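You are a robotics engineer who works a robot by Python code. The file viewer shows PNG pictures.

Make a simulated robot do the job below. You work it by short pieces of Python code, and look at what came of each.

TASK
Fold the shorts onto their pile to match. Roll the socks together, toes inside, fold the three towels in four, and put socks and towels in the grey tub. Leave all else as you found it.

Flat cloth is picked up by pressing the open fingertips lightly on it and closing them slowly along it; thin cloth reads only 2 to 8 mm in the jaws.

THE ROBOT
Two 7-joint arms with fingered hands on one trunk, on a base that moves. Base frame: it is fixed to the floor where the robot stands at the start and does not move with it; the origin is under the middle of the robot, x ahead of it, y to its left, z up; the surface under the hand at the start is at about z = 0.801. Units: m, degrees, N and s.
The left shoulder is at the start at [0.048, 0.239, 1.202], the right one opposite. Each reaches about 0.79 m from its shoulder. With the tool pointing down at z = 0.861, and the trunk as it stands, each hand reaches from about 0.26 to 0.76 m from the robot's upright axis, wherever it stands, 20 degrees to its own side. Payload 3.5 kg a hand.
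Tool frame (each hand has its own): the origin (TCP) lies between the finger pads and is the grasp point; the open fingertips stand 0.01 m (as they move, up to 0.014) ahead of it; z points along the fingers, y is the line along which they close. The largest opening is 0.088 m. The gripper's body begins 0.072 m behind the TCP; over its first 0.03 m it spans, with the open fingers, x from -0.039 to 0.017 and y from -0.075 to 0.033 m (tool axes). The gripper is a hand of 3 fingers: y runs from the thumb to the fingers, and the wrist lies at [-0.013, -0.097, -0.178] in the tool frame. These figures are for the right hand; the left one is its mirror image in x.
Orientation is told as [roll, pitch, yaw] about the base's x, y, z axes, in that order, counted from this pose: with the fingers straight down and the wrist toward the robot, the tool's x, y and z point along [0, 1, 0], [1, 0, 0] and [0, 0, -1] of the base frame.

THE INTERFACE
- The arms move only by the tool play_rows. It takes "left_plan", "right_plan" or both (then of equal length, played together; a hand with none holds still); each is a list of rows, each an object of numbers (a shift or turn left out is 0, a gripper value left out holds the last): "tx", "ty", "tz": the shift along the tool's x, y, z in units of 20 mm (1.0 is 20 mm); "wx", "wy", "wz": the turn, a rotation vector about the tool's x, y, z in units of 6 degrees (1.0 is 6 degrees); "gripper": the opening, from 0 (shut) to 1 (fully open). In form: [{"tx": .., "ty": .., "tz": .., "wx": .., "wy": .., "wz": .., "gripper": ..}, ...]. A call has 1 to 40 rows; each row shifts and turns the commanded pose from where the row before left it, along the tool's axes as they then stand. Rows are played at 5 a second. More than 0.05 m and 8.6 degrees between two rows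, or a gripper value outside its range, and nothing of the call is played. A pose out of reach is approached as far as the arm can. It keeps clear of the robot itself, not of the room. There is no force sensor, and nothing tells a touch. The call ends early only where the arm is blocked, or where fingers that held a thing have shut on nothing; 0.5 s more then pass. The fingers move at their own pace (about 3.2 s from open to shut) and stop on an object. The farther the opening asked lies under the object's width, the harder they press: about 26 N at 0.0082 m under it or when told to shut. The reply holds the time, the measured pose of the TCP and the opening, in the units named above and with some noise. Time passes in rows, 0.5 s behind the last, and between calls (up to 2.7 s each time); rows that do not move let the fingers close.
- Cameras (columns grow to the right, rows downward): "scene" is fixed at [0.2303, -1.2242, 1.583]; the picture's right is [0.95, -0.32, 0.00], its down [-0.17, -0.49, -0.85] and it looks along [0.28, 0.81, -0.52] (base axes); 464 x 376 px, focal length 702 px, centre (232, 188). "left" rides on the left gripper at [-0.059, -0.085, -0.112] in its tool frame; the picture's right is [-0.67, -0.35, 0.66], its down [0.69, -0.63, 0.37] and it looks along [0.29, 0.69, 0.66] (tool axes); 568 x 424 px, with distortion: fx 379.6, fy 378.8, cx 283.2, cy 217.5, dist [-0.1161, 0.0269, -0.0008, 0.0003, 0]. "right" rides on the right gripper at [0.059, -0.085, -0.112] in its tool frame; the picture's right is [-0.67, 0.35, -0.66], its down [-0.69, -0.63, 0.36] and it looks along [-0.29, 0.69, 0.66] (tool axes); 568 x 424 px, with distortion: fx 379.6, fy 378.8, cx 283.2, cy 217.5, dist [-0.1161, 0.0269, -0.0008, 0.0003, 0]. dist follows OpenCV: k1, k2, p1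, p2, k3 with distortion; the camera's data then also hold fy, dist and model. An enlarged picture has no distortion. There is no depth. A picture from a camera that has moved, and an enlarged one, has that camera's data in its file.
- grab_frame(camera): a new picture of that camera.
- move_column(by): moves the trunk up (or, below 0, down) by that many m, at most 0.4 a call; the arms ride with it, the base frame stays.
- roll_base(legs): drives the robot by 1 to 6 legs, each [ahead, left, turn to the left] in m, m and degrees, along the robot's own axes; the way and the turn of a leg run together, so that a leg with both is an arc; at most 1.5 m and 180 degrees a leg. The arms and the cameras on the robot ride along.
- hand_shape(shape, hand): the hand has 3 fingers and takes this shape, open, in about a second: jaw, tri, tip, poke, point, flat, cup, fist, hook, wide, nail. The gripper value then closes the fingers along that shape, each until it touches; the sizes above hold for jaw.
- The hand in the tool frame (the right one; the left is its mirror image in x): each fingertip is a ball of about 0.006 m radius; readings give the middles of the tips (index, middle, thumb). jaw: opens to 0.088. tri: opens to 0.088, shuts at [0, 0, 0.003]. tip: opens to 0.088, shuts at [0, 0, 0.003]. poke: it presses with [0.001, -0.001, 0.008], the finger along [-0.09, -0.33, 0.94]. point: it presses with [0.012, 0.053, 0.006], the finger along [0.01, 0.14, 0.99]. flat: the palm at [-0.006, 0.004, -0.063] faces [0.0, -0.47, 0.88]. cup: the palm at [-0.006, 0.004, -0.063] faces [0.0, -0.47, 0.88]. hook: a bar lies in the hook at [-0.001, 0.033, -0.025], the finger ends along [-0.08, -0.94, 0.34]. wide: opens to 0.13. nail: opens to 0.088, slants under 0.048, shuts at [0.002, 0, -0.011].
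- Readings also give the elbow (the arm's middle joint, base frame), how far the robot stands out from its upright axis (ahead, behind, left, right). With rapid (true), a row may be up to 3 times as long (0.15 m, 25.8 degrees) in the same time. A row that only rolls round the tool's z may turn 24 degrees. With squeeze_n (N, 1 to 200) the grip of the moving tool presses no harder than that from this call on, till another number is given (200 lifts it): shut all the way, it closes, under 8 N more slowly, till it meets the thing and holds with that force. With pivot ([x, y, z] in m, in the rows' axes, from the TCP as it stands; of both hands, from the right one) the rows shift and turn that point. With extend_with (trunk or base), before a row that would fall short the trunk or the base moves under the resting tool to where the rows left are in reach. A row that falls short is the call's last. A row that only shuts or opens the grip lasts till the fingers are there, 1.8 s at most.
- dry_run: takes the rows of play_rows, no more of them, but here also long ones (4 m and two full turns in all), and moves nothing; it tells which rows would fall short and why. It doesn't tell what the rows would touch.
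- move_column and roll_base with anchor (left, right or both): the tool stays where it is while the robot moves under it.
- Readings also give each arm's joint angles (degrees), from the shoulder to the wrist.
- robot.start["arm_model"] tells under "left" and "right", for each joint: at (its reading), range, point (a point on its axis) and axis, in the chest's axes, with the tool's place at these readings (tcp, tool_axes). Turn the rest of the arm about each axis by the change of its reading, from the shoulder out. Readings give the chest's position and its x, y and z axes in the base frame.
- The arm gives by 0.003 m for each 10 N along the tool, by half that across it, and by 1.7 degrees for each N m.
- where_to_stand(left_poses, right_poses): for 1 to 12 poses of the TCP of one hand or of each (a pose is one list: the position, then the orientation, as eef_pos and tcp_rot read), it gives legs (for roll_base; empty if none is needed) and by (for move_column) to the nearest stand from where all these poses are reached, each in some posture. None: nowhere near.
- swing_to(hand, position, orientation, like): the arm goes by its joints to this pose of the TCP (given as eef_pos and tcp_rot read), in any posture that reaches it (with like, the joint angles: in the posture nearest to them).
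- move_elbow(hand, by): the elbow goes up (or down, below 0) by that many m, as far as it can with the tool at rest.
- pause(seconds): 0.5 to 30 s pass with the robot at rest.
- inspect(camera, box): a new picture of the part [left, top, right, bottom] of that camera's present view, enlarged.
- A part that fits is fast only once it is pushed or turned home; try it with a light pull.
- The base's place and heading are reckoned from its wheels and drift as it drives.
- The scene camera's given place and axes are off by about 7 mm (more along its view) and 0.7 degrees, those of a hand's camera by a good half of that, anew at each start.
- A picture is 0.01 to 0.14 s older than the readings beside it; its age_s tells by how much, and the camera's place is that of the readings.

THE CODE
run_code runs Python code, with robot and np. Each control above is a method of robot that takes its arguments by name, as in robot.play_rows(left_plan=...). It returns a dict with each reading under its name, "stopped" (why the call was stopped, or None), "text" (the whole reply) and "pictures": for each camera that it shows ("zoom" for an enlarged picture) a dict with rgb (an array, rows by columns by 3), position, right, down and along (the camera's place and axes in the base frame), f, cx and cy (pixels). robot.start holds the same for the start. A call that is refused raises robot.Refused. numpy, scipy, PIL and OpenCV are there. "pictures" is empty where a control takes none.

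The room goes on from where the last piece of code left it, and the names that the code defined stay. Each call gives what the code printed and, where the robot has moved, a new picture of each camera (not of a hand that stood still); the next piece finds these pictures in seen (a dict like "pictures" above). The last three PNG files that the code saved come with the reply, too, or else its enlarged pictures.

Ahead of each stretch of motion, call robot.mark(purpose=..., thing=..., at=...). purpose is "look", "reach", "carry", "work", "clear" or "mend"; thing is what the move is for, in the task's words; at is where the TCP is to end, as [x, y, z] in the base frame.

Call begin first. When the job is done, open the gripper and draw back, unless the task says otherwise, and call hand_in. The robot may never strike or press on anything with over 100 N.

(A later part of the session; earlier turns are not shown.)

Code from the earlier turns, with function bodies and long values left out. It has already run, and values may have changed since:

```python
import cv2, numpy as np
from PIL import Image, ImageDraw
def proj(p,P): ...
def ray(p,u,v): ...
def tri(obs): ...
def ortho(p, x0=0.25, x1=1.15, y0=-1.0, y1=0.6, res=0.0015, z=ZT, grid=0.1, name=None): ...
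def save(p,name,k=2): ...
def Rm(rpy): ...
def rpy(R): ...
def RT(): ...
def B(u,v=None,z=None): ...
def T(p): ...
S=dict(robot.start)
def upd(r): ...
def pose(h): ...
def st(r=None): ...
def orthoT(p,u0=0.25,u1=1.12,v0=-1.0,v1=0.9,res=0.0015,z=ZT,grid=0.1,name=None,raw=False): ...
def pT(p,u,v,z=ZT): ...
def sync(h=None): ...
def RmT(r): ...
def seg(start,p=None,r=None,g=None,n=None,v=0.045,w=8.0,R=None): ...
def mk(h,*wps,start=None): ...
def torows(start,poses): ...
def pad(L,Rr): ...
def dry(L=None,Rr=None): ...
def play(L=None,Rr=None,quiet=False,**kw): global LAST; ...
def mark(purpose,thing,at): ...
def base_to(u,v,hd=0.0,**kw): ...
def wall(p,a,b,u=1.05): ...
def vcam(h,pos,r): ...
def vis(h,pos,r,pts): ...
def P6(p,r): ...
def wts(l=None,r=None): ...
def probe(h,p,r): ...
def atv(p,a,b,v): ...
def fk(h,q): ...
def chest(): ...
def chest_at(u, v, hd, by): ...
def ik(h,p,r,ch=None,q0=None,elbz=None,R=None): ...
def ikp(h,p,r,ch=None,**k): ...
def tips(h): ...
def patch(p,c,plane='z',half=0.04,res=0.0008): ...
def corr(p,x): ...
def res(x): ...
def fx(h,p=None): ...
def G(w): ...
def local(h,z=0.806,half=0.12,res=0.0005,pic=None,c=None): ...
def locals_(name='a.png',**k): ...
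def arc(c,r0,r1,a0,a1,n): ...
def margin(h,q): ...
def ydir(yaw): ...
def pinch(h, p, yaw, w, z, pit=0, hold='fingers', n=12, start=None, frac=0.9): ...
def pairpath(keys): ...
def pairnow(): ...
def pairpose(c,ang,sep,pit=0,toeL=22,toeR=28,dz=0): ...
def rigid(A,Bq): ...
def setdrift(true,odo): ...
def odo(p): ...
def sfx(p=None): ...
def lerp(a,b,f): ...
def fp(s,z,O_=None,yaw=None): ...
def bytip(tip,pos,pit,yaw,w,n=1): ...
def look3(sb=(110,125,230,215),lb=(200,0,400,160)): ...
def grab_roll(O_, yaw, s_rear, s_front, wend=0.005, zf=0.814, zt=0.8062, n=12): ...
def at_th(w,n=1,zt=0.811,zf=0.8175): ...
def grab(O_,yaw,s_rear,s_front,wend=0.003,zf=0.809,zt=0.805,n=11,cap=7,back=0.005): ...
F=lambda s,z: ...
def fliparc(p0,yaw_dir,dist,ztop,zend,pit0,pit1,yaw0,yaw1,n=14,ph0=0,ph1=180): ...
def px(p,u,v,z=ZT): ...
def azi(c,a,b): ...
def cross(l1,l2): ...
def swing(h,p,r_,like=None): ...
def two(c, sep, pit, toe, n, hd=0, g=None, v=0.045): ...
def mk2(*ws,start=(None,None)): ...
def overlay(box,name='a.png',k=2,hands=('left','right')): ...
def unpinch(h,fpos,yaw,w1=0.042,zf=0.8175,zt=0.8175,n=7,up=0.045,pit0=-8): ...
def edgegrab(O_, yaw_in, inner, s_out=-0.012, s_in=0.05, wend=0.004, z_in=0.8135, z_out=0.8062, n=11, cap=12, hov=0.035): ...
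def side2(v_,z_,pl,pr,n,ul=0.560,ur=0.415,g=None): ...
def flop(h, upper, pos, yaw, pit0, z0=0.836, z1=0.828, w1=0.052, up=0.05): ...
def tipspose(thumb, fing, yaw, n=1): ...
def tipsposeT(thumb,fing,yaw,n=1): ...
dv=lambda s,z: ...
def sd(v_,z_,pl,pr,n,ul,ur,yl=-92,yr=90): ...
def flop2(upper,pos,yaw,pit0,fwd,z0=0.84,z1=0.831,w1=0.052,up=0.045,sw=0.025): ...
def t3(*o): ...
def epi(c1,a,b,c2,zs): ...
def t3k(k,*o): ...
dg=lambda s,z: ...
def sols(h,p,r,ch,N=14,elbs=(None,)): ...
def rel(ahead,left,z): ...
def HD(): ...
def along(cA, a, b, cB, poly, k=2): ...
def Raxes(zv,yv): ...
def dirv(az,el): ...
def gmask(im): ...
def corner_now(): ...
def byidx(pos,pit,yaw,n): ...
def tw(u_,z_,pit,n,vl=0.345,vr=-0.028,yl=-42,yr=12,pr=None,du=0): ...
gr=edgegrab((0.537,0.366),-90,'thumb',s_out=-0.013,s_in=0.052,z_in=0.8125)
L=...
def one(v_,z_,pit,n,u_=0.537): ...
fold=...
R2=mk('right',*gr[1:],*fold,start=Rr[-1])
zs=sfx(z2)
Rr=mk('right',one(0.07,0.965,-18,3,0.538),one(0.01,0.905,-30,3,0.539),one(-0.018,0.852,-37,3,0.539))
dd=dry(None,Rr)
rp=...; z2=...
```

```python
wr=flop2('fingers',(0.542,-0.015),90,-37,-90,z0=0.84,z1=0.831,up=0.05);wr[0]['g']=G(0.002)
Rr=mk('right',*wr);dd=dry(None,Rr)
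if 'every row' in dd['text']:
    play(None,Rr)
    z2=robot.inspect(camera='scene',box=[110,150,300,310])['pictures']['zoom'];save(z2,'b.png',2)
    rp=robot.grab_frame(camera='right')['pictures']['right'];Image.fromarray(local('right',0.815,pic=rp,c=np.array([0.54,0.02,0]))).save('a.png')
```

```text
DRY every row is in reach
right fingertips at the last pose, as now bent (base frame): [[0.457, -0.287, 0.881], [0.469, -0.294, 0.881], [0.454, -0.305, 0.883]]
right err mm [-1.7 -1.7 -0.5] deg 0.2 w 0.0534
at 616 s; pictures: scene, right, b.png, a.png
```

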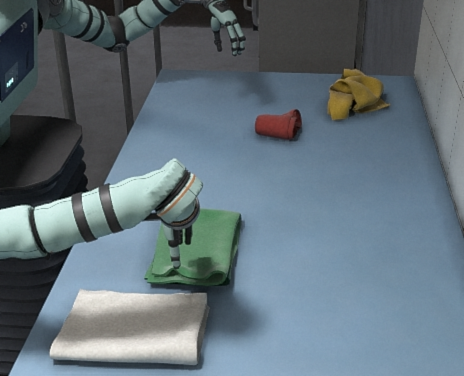

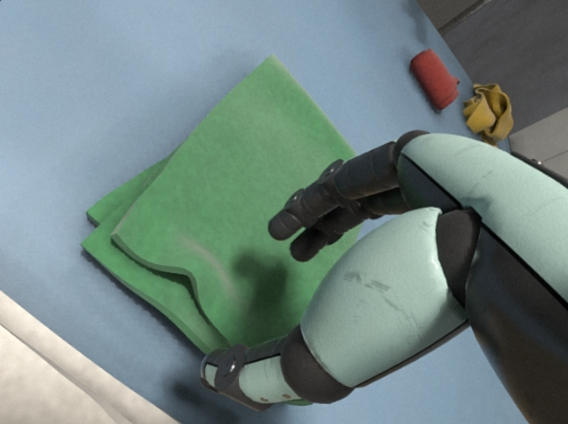

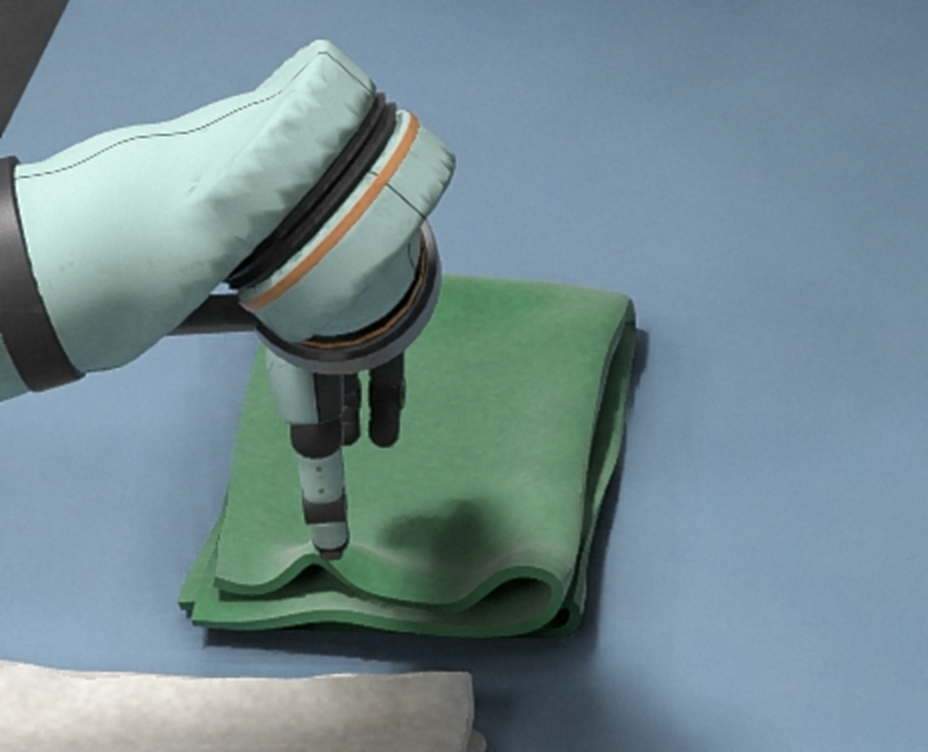

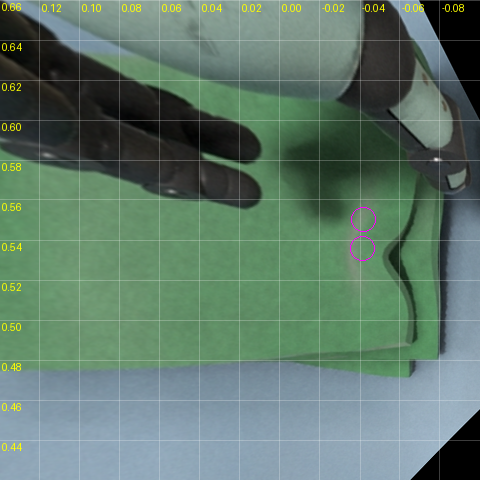

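```python
zy1=robot.inspect(camera='right',box=[445,72,535,152])['pictures']['zoom'];save(zy1,'a.png',1.6)
zy2=robot.inspect(camera='left',box=[110,345,235,424])['pictures']['zoom'];save(zy2,'b.png',1.6)
zy3=robot.inspect(camera='scene',box=[322,62,396,124])['pictures']['zoom'];save(zy3,'c.png',2)
```

```text
at 616 s; pictures: a.png, b.png, c.png
```

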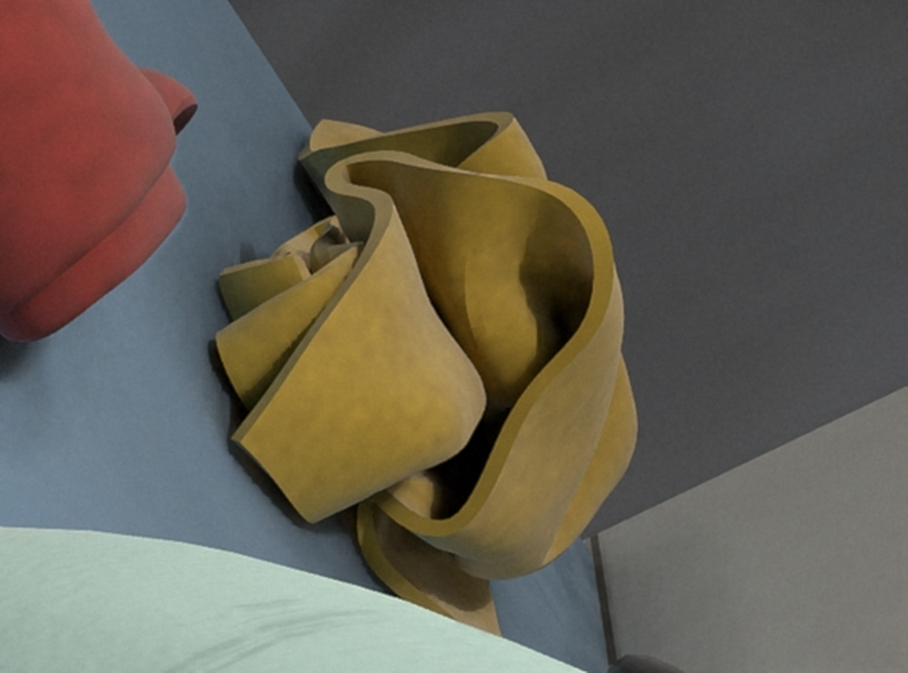

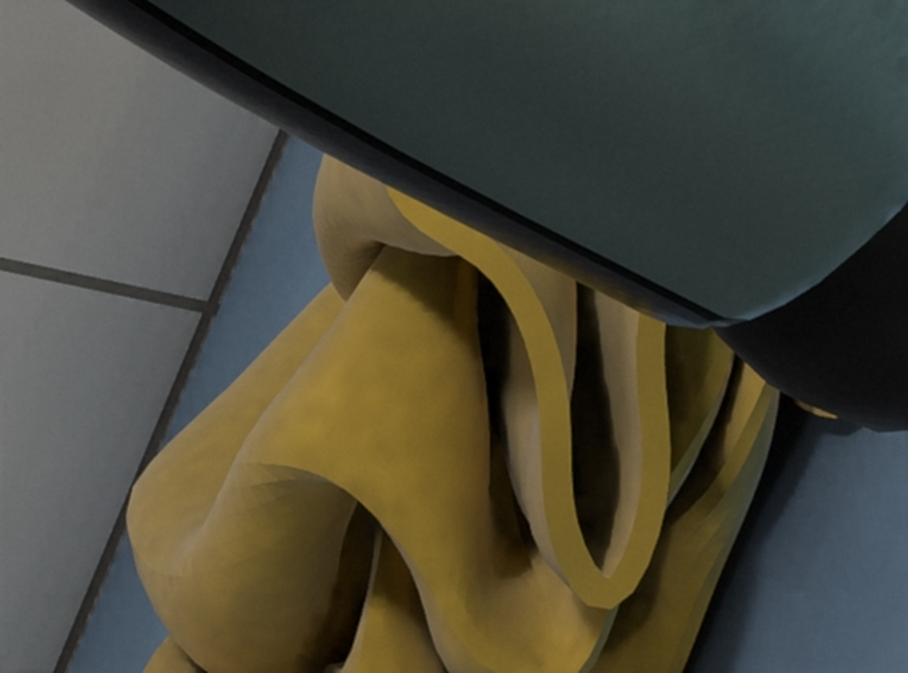

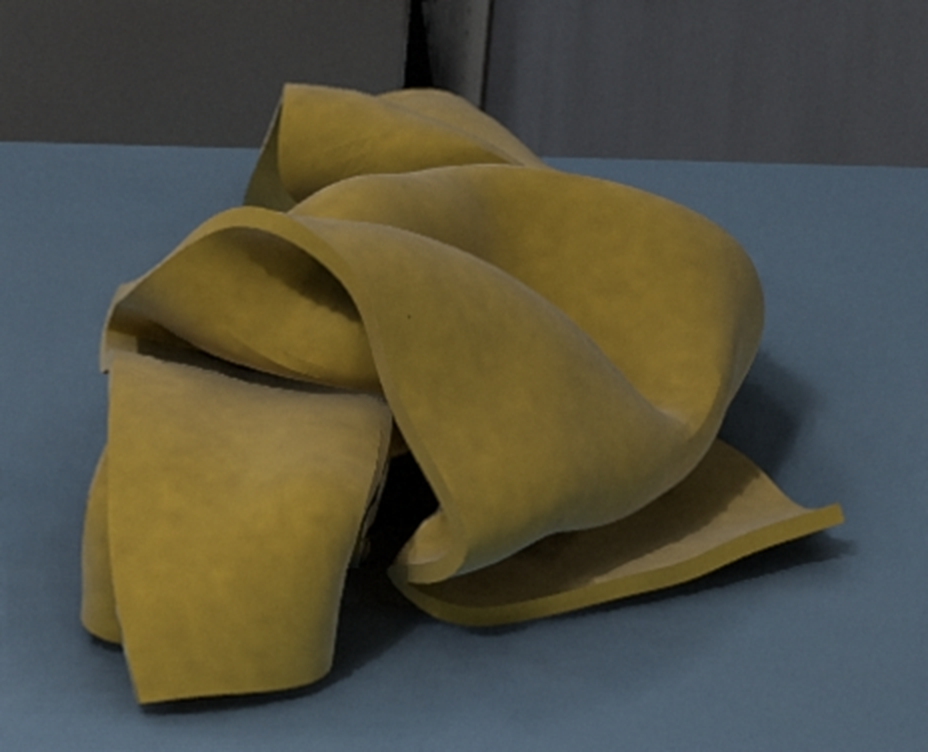

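```python
c1,c3=fx('right',zy1),sfx(zy3)
def t2(a,b):
    X,e=tri([(c1,a[0]/1.6,a[1]/1.6),(c3,b[0]/2,b[1]/2)]);print(np.round(T(X),4),[[float(y) for y in x] for x in e])
t2((240,440),(141,702));t2((310,521),(328,680));t2((388,205),(110,360));t2((218,335),(85,628));t2((483,400),(388,400))
print(pT(c3,141/2,702/2,0.804),pT(c1,240/1.6,440/1.6,0.804),pT(c3,328/2,680/2,0.804),pT(c1,310/1.6,521/1.6,0.804),pT(c1,218/1.6,335/1.6,0.806))
print('Y1',pT(c3,842/2,507/2,0.815),pT(c3,842/2,507/2,0.808),pT(c3,480/2,610/2,0.807),pT(c3,720/2,440/2,0.807))
```

```text
[0.8148 0.5977 0.8119] [[-1.3, 2.2], [-1.0, -2.2]]
[0.854  0.6179 0.8092] [[-2.1, 3.6], [-1.6, -3.7]]
[0.8082 0.6737 0.8542] [[-0.2, 0.1], [-0.0, -0.3]]
[0.8036 0.6372 0.811 ] [[-2.7, 5.3], [-2.6, -4.9]]
[0.8666 0.6656 0.85  ] [[0.3, -0.9], [0.5, 0.5]]
[0.8161 0.6122 0.804 ] [0.83   0.6339 0.804 ] [0.8555 0.6256 0.804 ] [0.8663 0.6459 0.804 ] [0.8141 0.6675 0.806 ]
Y1 [0.9675 0.6963 0.815 ] [0.9698 0.7118 0.808 ] [0.8886 0.6559 0.807 ] [0.9469 0.7479 0.807 ]
at 616 s; pictures: none, as the robot has not moved
```

```python
mark('reach','yellow towel',np.array([0.82,0.61,0.88]))
L,Rr=mk2((dict(p=rel(0.52,0.17,1.02),r=(0,-10,-40),n=6),dict(p=rel(0.55,-0.24,0.93),r=(0,-8,50),g=G(0.05),n=6)))
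dd=dry(L,Rr)
if 'every row' in dd['text']:
    play(L,Rr);r=base_to(0.09,0.53,22)
    Rr=mk('right',dict(p=(0.815,0.595,0.885),r=(0,-10,60),n=6))
    dd=dry(None,Rr)
    if 'every row' in dd['text']: play(None,Rr)
    st()
    zr=robot.inspect(camera='right',box=[100,100,380,400])['pictures']['zoom'];save(zr,'a.png',2)
    zs_=robot.inspect(camera='scene',box=[300,50,410,140])['pictures']['zoom'];save(zs_,'b.png',1.6)
```

```text
DRY every row is in reach
left fingertips at the last pose, as now bent (base frame): [[0.719, 0.093, 1.021], [0.733, 0.099, 1.021], [0.699, 0.153, 1.011]]
right fingertips at the last pose, as now bent (base frame): [[0.588, -0.241, 0.93], [0.594, -0.254, 0.931], [0.532, -0.272, 0.922]]
left err mm [-1.  -1.7  0.2] deg 0.4 w 0.0524
right err mm [-1.7 -1.1  0.3] deg 0.2 w 0.0509
DRY every row is in reach
right fingertips at the last pose, as now bent (base frame): [[1.014, 0.208, 0.888], [1.023, 0.197, 0.888], [0.966, 0.168, 0.877]]
right err mm [-0.1 -0.8  0.1] deg 0.5 w 0.0509
left T [0.5077 0.8811 1.0203] rpyT [  0.2 -10.  -17.7] w 0.0524 j [47.7, 41.1, -8.0, 115.5, 93.0, -107.1, 40.8] elbT [0.19 1.   0.98]
right T [0.8149 0.5942 0.8851] rpyT [ 0.3 -9.9 60.3] w 0.0509 j [59.5, 33.2, -17.9, 57.0, 83.0, -70.0, -10.2] elbT [0.52 0.33 1.01]
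base T [0.088 0.532] 21.9 trunk [-0.218, 0.237] chestT [0.105 0.536 1.143] out [0.75, 0.25, 0.48, 0.42] t 621.6
at 622 s; pictures: scene, right, left, a.png, b.png
```

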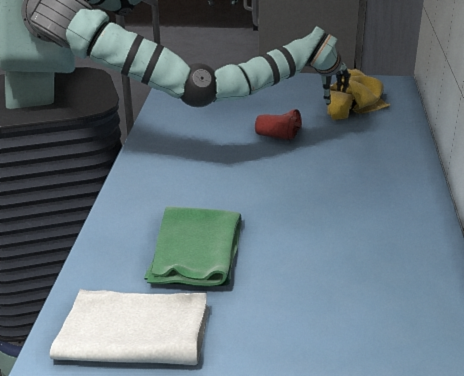

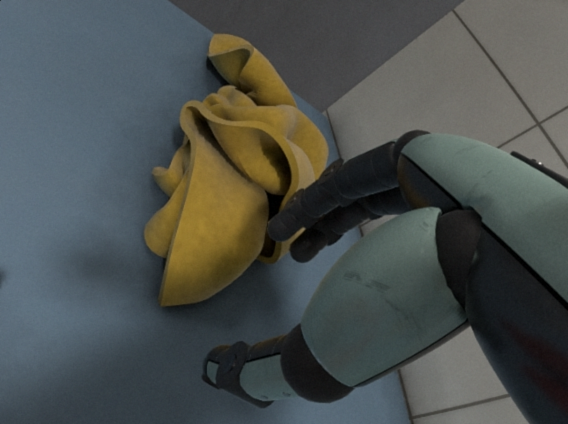

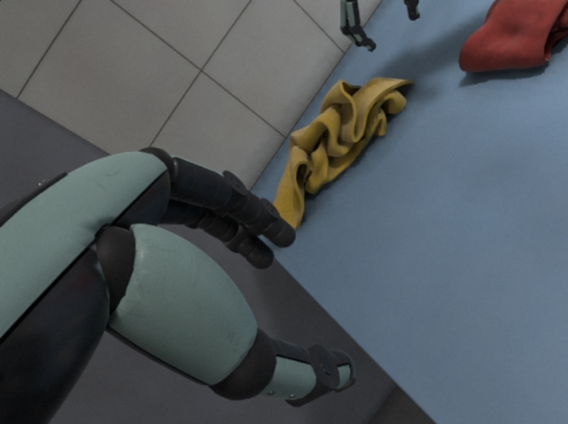

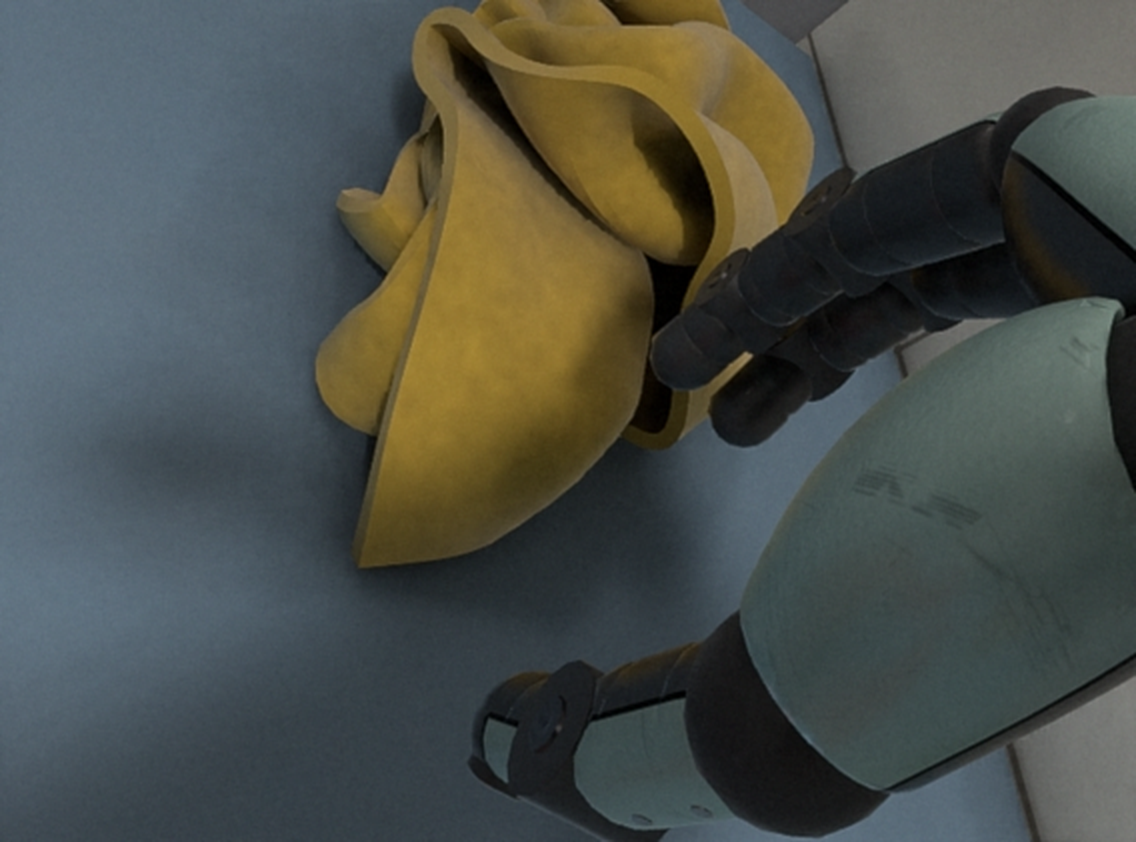

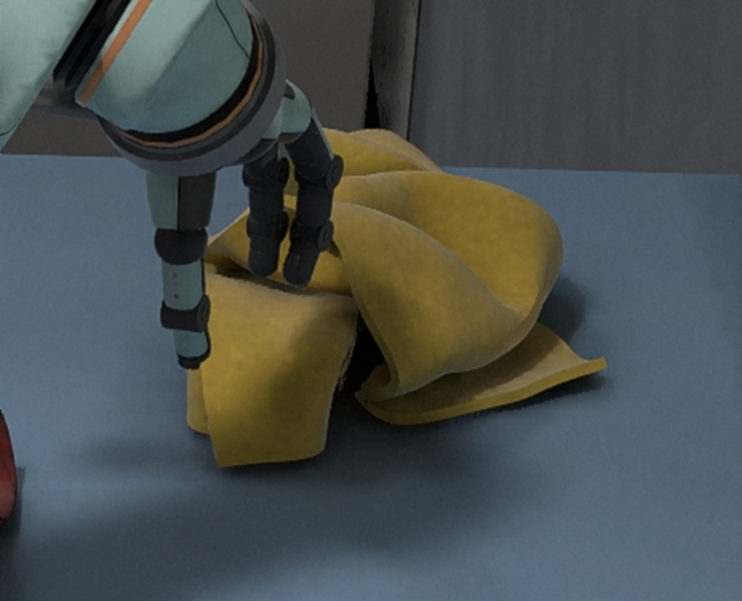

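```python
zl=robot.inspect(camera='left',box=[330,60,430,150])['pictures']['zoom'];save(zl,'a.png',2)
zl2=robot.inspect(camera='left',box=[255,60,430,250])['pictures']['zoom'];save(zl2,'b.png',2)
```

```text
at 622 s; pictures: a.png, b.png
```

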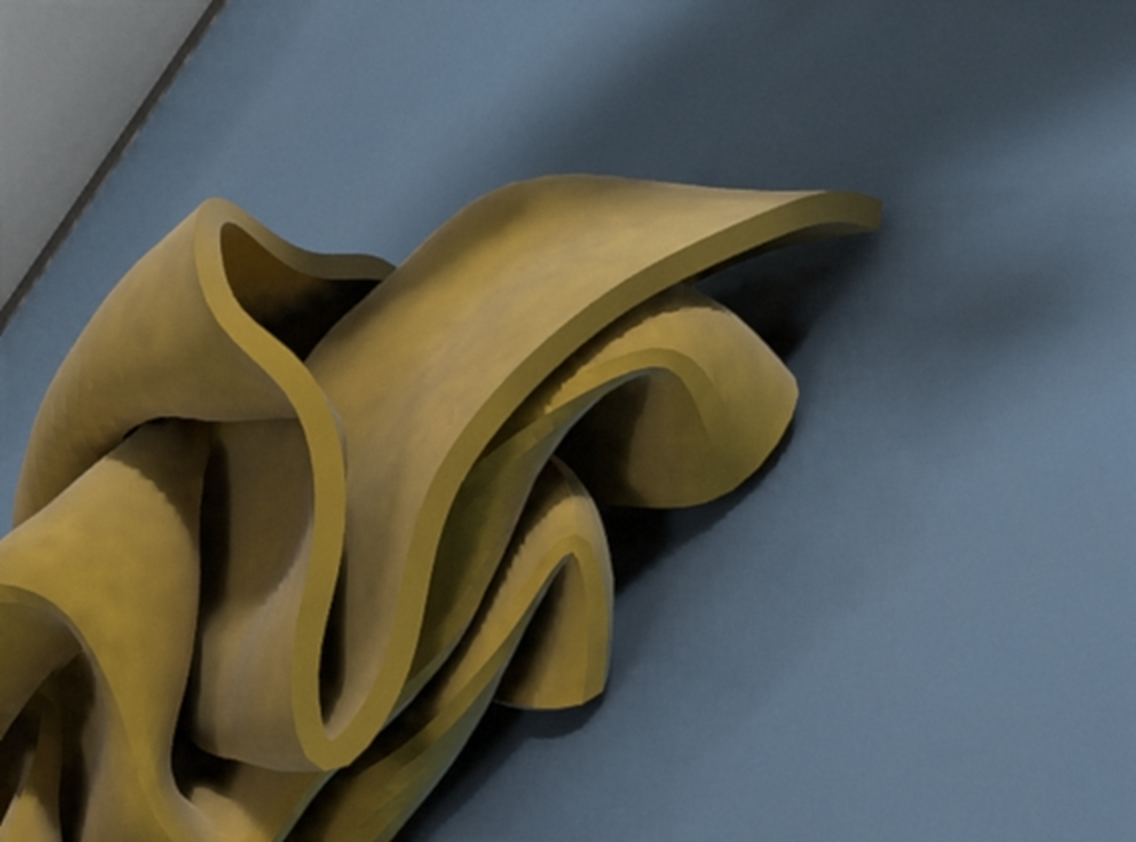

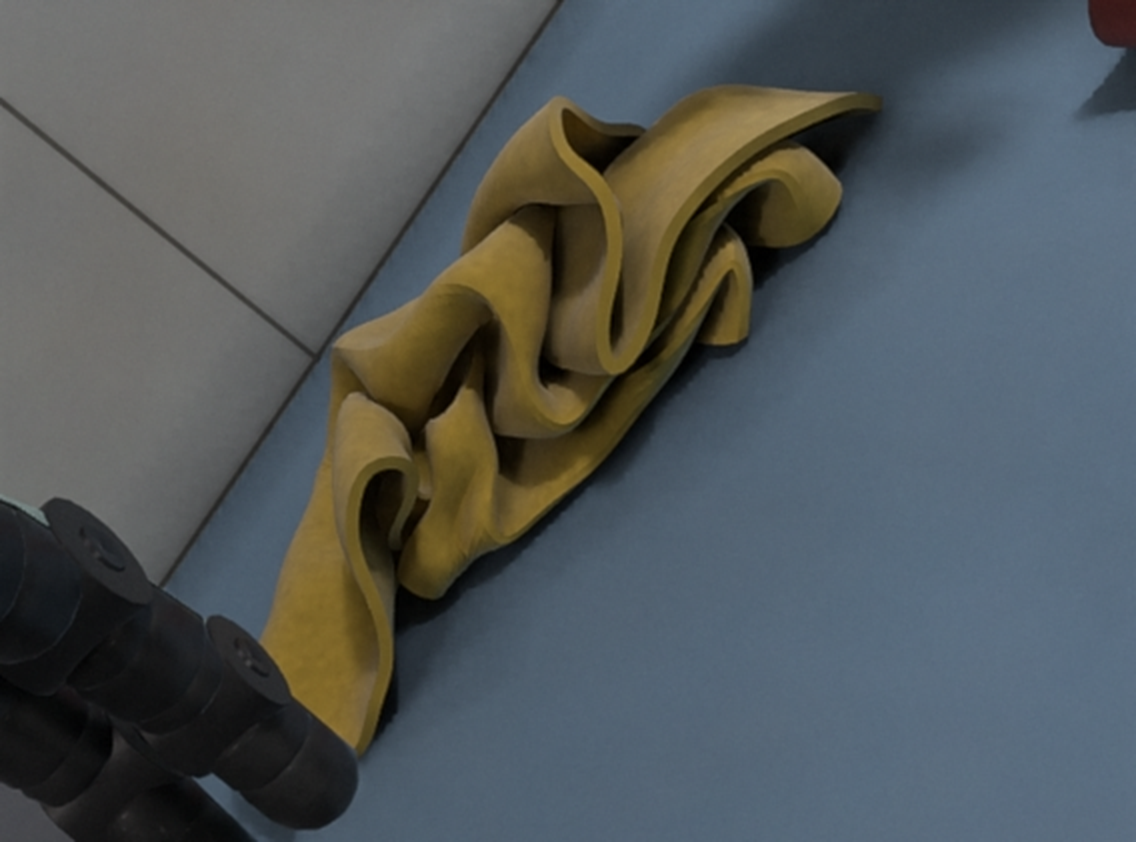

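```python
import inspect as _ins
st()
```

```text
left T [0.5077 0.8811 1.0203] rpyT [  0.2 -10.  -17.7] w 0.0524 j [47.7, 41.1, -8.0, 115.5, 93.0, -107.1, 40.8] elbT [0.19 1.   0.98]
right T [0.8149 0.5942 0.8851] rpyT [ 0.3 -9.9 60.3] w 0.0509 j [59.5, 33.2, -17.9, 57.0, 83.0, -70.0, -10.2] elbT [0.52 0.33 1.01]
base T [0.088 0.532] 21.9 trunk [-0.218, 0.237] chestT [0.105 0.536 1.143] out [0.75, 0.25, 0.48, 0.42] t 621.6
at 622 s; pictures: none, as the robot has not moved
```

```python
pr_=robot.grab_frame(camera='right')['pictures']['right']
pl_=robot.grab_frame(camera='left')['pictures']['left']
save(pr_,'r.png',2);save(pl_,'l.png',2)
overlay([0,60,200,260],'a.png',2)
```

```text
at 622 s; pictures: r.png, l.png, a.png
```

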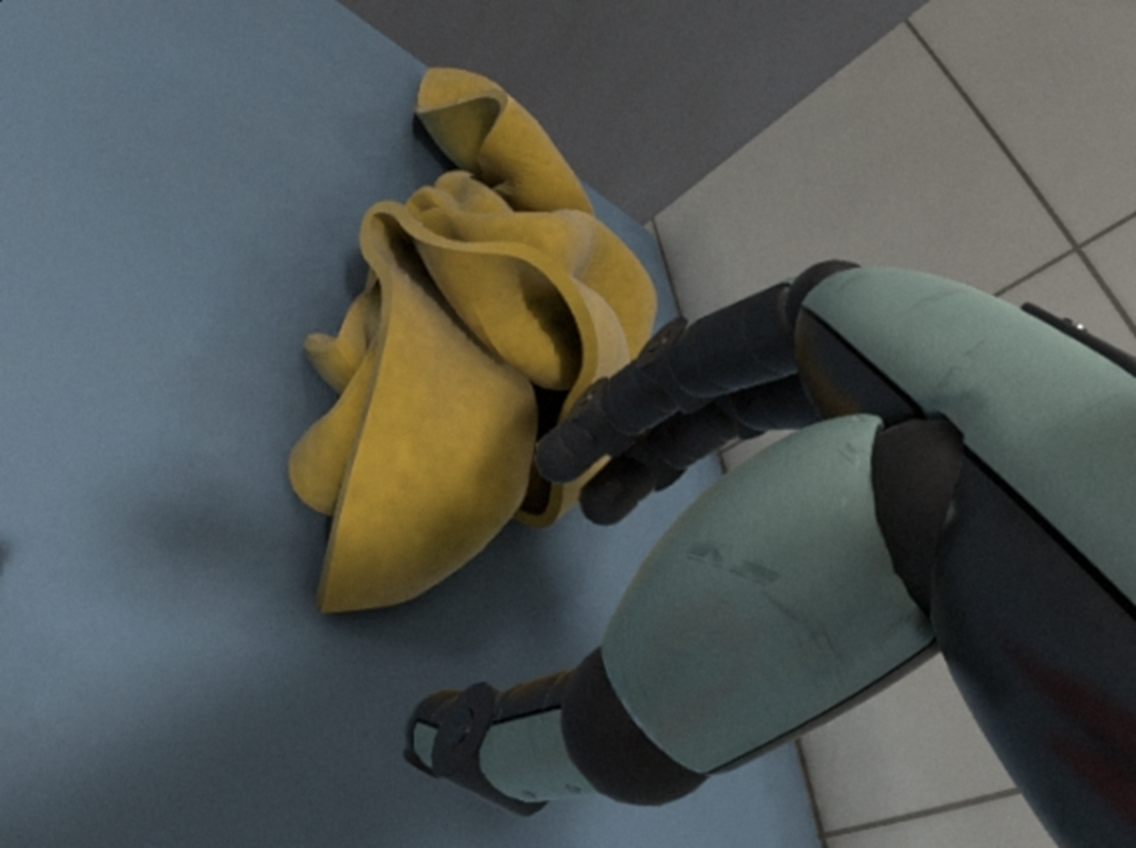

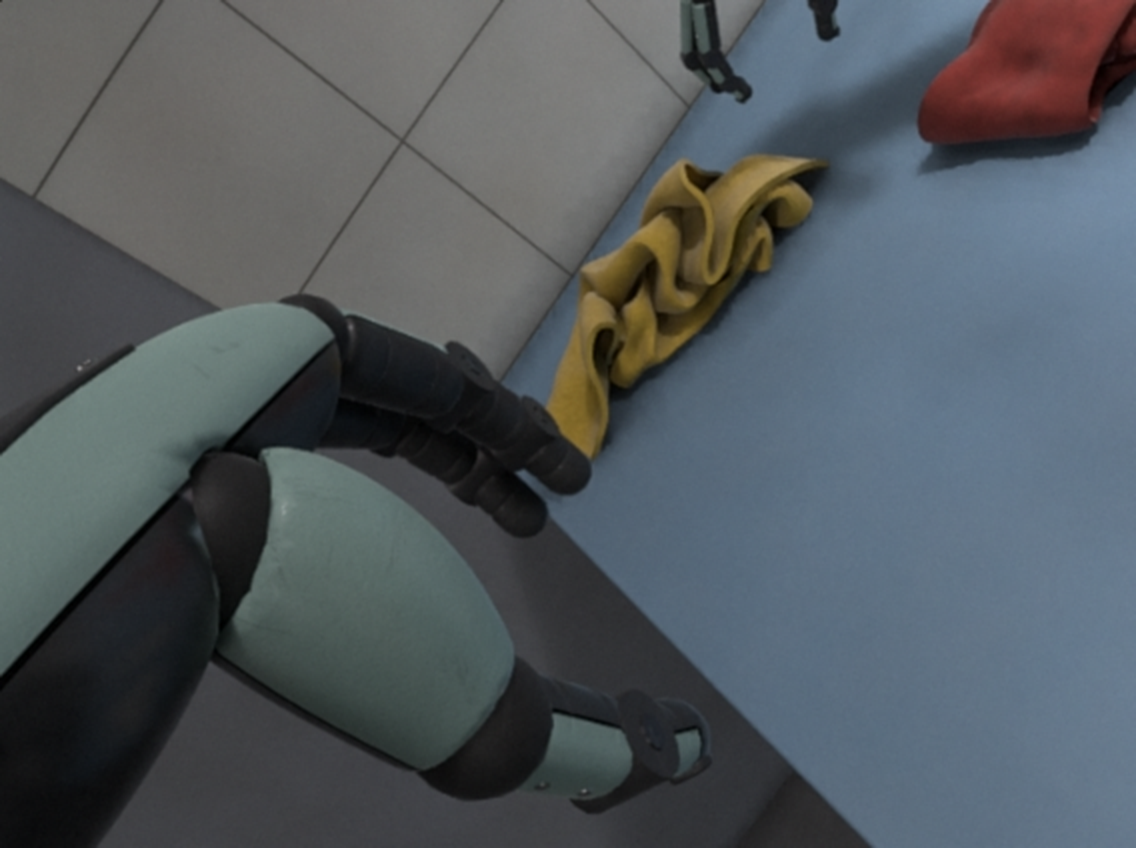

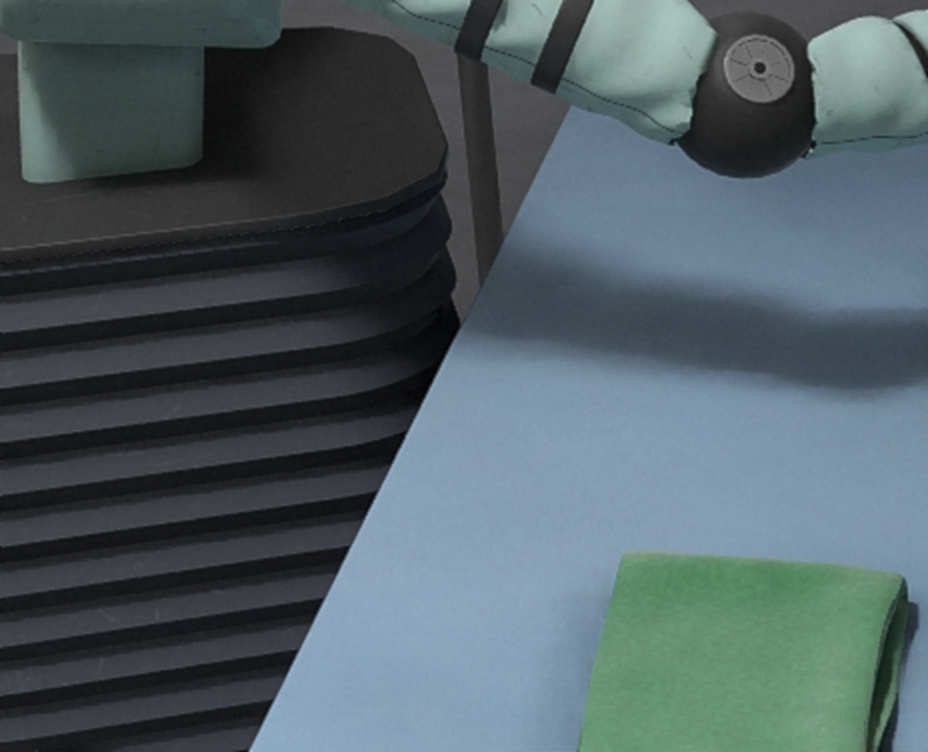

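```python
cr_=fx('right',pr_);cl_=fx('left',pl_)
Y2=t3k(2,(cr_,322,610),(cl_,829,162))
t3k(2,(cr_,378,205),(cl_,712,285))
print(np.round(T(tips('right')),4))
for z in(0.803,0.806,0.81): print(z,pT(cr_,322/2,610/2,z),pT(cr_,410/2,598/2,z),pT(cr_,480/2,550/2,z),pT(cr_,520/2,512/2,z))
c=overlay([200,0,400,160],'a.png',1.3)
Image.fromarray(local('right',z=0.815,half=0.12,pic=pr_,c=(0.85,0.66))).resize((960,960)).save('b.png')
```

```text
[0.8147 0.6135 0.8048] [[-1.1, 0.6], [-0.5, -0.1]]
[0.8059 0.7384 0.8373] [[-5.5, 2.1], [-2.8, -1.0]]
[[0.4744 0.1032 0.4194]
 [1.3597 0.2661 1.1835]
 [0.9663 0.1678 0.8765]]
0.803 [0.8163 0.6148 0.803 ] [0.8455 0.624  0.803 ] [0.8748 0.6471 0.803 ] [0.8959 0.6677 0.803 ]
0.806 [0.8147 0.6134 0.806 ] [0.8433 0.6225 0.806 ] [0.8722 0.6452 0.806 ] [0.8929 0.6655 0.806 ]
0.81 [0.8125 0.6116 0.81  ] [0.8405 0.6205 0.81  ] [0.8686 0.6427 0.81  ] [0.8889 0.6625 0.81  ]
at 622 s; pictures: a.png, b.png
```

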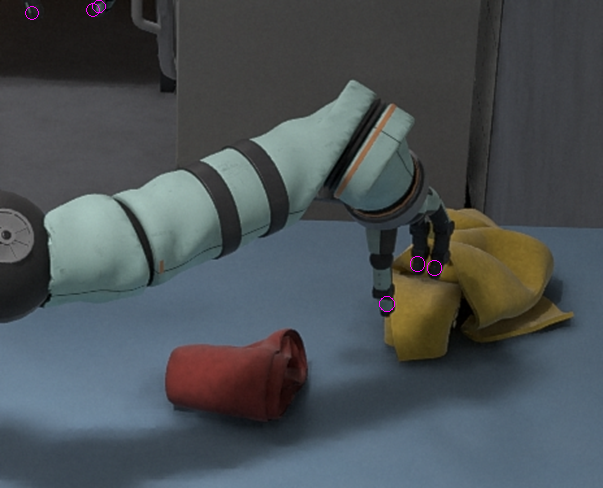

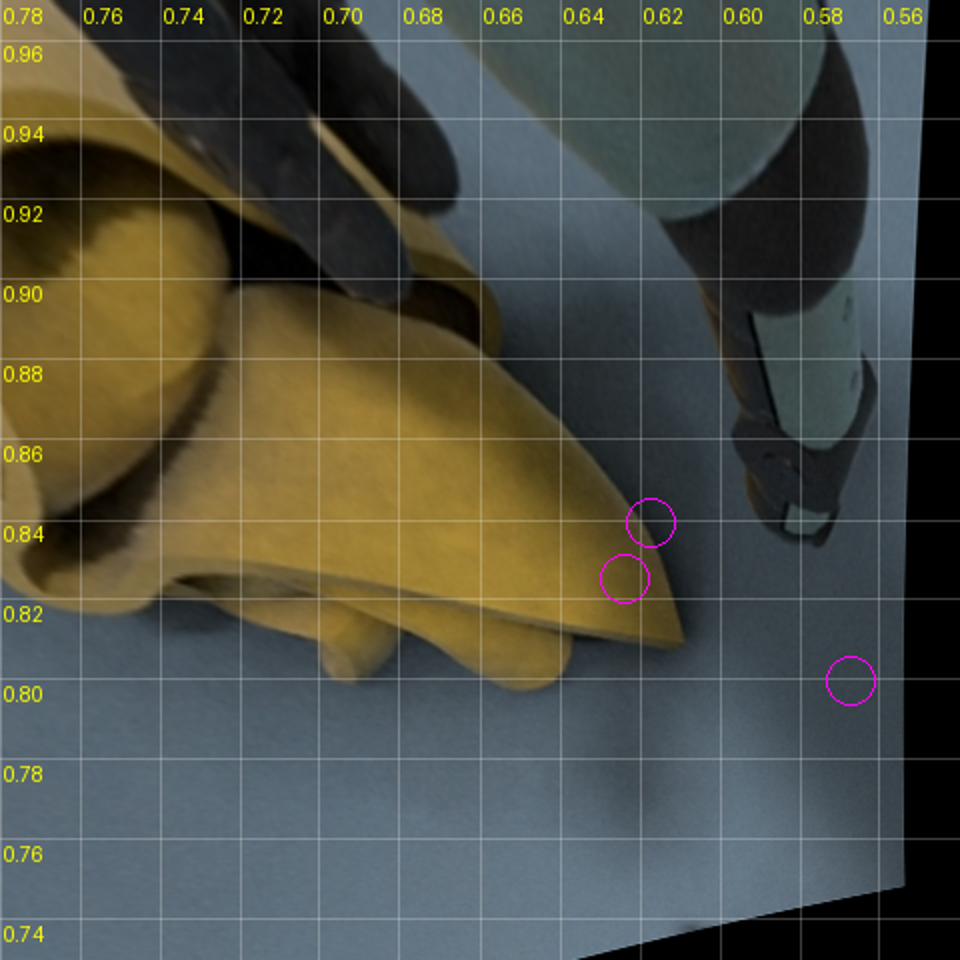

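```python
zr=robot.inspect(camera='right',box=[110,200,250,320])['pictures']['zoom']
zl=robot.inspect(camera='left',box=[350,55,440,145])['pictures']['zoom']
save(zr,'r.png',2);save(zl,'l.png',2);print(zr['rgb'].shape,zl['rgb'].shape)
```

```text
(421, 568, 3) (421, 568, 3)
at 622 s; pictures: r.png, l.png
```

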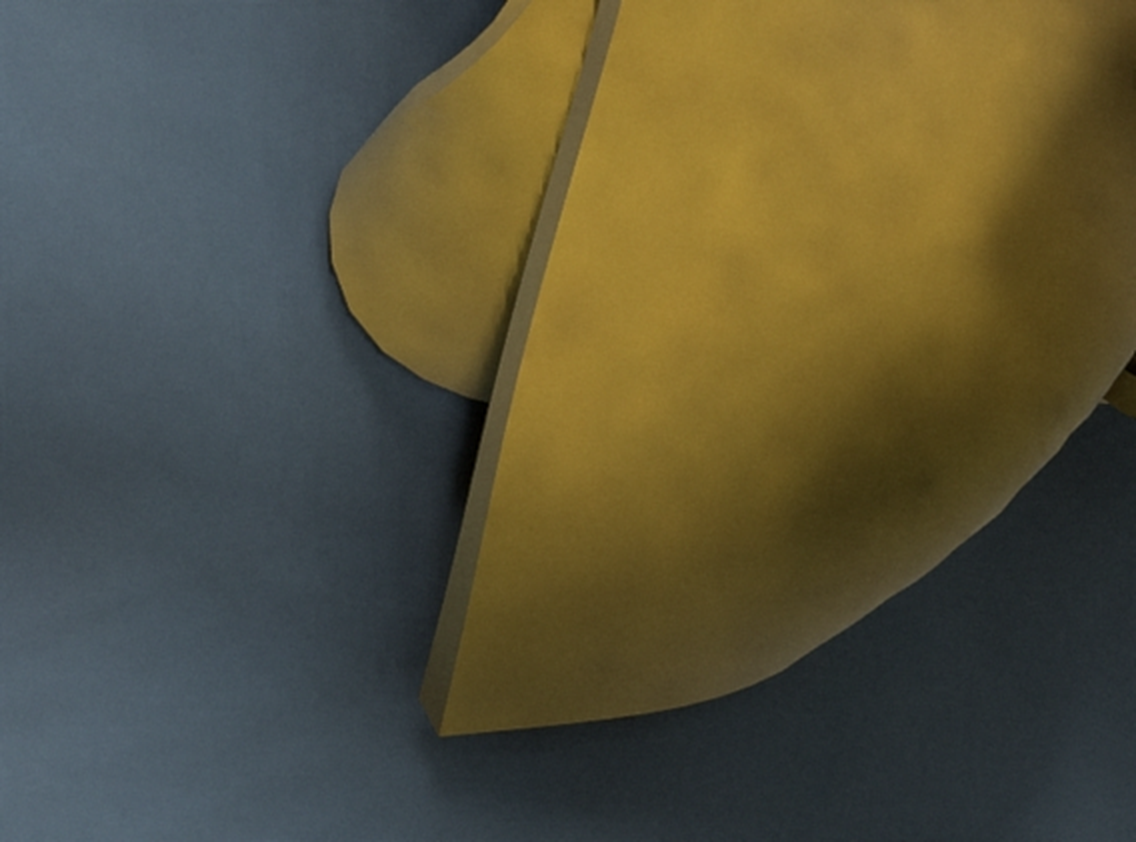

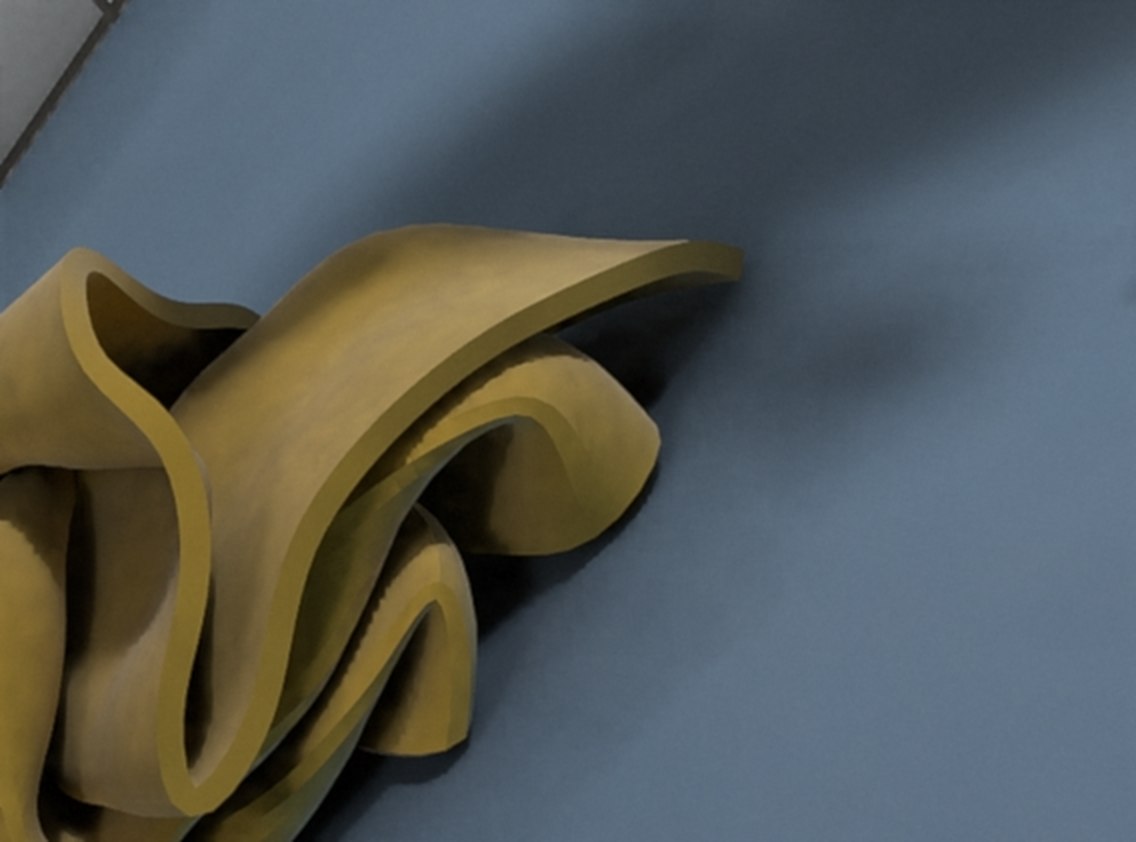

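```python
czr=fx('right',zr);czl=fx('left',zl)
t3k(2,(czr,441,736),(czl,742,250));t3k(2,(czr,421,700),(czl,741,281))
t3k(2,(czr,345,300),(czl,660,440))
# long edge: match by epipolar search
er=[(441,736),(470,560),(505,400),(560,200),(617,10)]
el=np.array([(742,250),(700,241),(660,247),(600,272),(520,310),(440,365),(360,440),(305,520),(280,600),(265,700)],float)
ell=np.concatenate([np.linspace(el[i],el[i+1],15) for i in range(len(el)-1)])
for a in er:
    best=min(((np.abs(np.array(tri([(czr,a[0]/2,a[1]/2),(czl,b[0]/2,b[1]/2)])[1],float)).sum(),tuple(b)) for b in ell))
    print(a,np.round(best[1]),round(best[0],1),np.round(T(tri([(czr,a[0]/2,a[1]/2),(czl,best[1][0]/2,best[1][1]/2)])[0]),4))
for z in(0.81,0.82,0.83): print(z,pT(czr,485/2,400/2,z),pT(czr,345/2,300/2,z),pT(czl,550/2,335/2,z))
```

```text
[0.8148 0.613  0.8046] [[-3.1, 1.6], [-1.7, -0.2]]
[0.8142 0.6166 0.802 ] [[-4.1, 2.1], [-2.3, -0.2]]
[0.8035 0.648  0.8054] [[-3.9, 1.7], [-2.3, -0.3]]
(441, 736) [736. 249.] 0.8 [0.815  0.6131 0.805 ]
(470, 560) [683. 244.] 1.3 [0.81   0.6218 0.8173]
(505, 400) [630. 260.] 0.5 [0.8076 0.631  0.8254]
(560, 200) [554. 294.] 0.5 [0.8065 0.6438 0.834 ]
(617, 10) [474. 341.] 1.9 [0.8067 0.6576 0.8408]
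0.81 [0.8146 0.64   0.81  ] [0.8019 0.6455 0.81  ] [0.836  0.6337 0.81  ]
0.82 [0.809  0.6339 0.82  ] [0.797  0.6391 0.82  ] [0.8215 0.6409 0.82  ]
0.83 [0.8033 0.6277 0.83  ] [0.7922 0.6326 0.83  ] [0.807  0.6481 0.83  ]
at 622 s; pictures: none, as the robot has not moved
```

```python
OY=(0.8165,0.6150);YY=57
EG=edgegrab(OY,YY,'fingers',s_out=-0.024,s_in=0.035,z_in=0.816,z_out=0.8068,hov=0.035,cap=12)
print([ (np.round(w['p'],4),np.round(w['r'],1),round(w['g']*0.088,3)) for w in EG[:3]])
P=mk('right',*EG[:2])
d=dry(None,mk('right',*EG))
if 'every row' in d['text']:
    mark('reach','yellow towel',EG[1]['p']);play(None,P);st()
    print([np.round(T(t),4) for t in tips('right')])
    zr=robot.inspect(camera='right',box=[130,170,370,400])['pictures']['zoom']
    zl=robot.inspect(camera='left',box=[350,35,460,135])['pictures']['zoom']
    save(zr,'r.png',2);save(zl,'l.png',2)
```

```text
[(array([0.8194, 0.6195, 0.8494]), array([ 0., -9., 57.]), 0.047), (array([0.8194, 0.6195, 0.8144]), array([ 0., -9., 57.]), 0.047), (array([0.8203, 0.6209, 0.8144]), array([ 0. , -9.6, 57. ]), 0.043)]
DRY every row is in reach
right fingertips at the last pose, as now bent (base frame): [[1.045, 0.235, 0.819], [1.053, 0.224, 0.819], [0.995, 0.199, 0.805]]
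right err mm [ 0.1 -0.3  3.2] deg 0.5 w 0.0479
left T [0.507  0.8811 1.0204] rpyT [  0.1 -10.  -17.7] w 0.0524 j [47.6, 41.1, -8.0, 115.4, 92.9, -107.0, 40.7] elbT [0.19 1.   0.98]
right T [0.8195 0.6192 0.8176] rpyT [-0.2 -9.3 57.3] w 0.0479 j [61.0, 25.8, -19.6, 43.1, 76.6, -57.7, -18.7] elbT [0.51 0.37 1.  ]
base T [0.088 0.532] 21.9 trunk [-0.218, 0.237] chestT [0.104 0.536 1.143] out [0.76, 0.25, 0.48, 0.38] t 623.5
[array([0.8317, 0.6473, 0.8192]), array([0.8425, 0.6397, 0.8192]), array([0.8038, 0.5949, 0.81  ])]
at 624 s; pictures: scene, right, r.png, l.png
```

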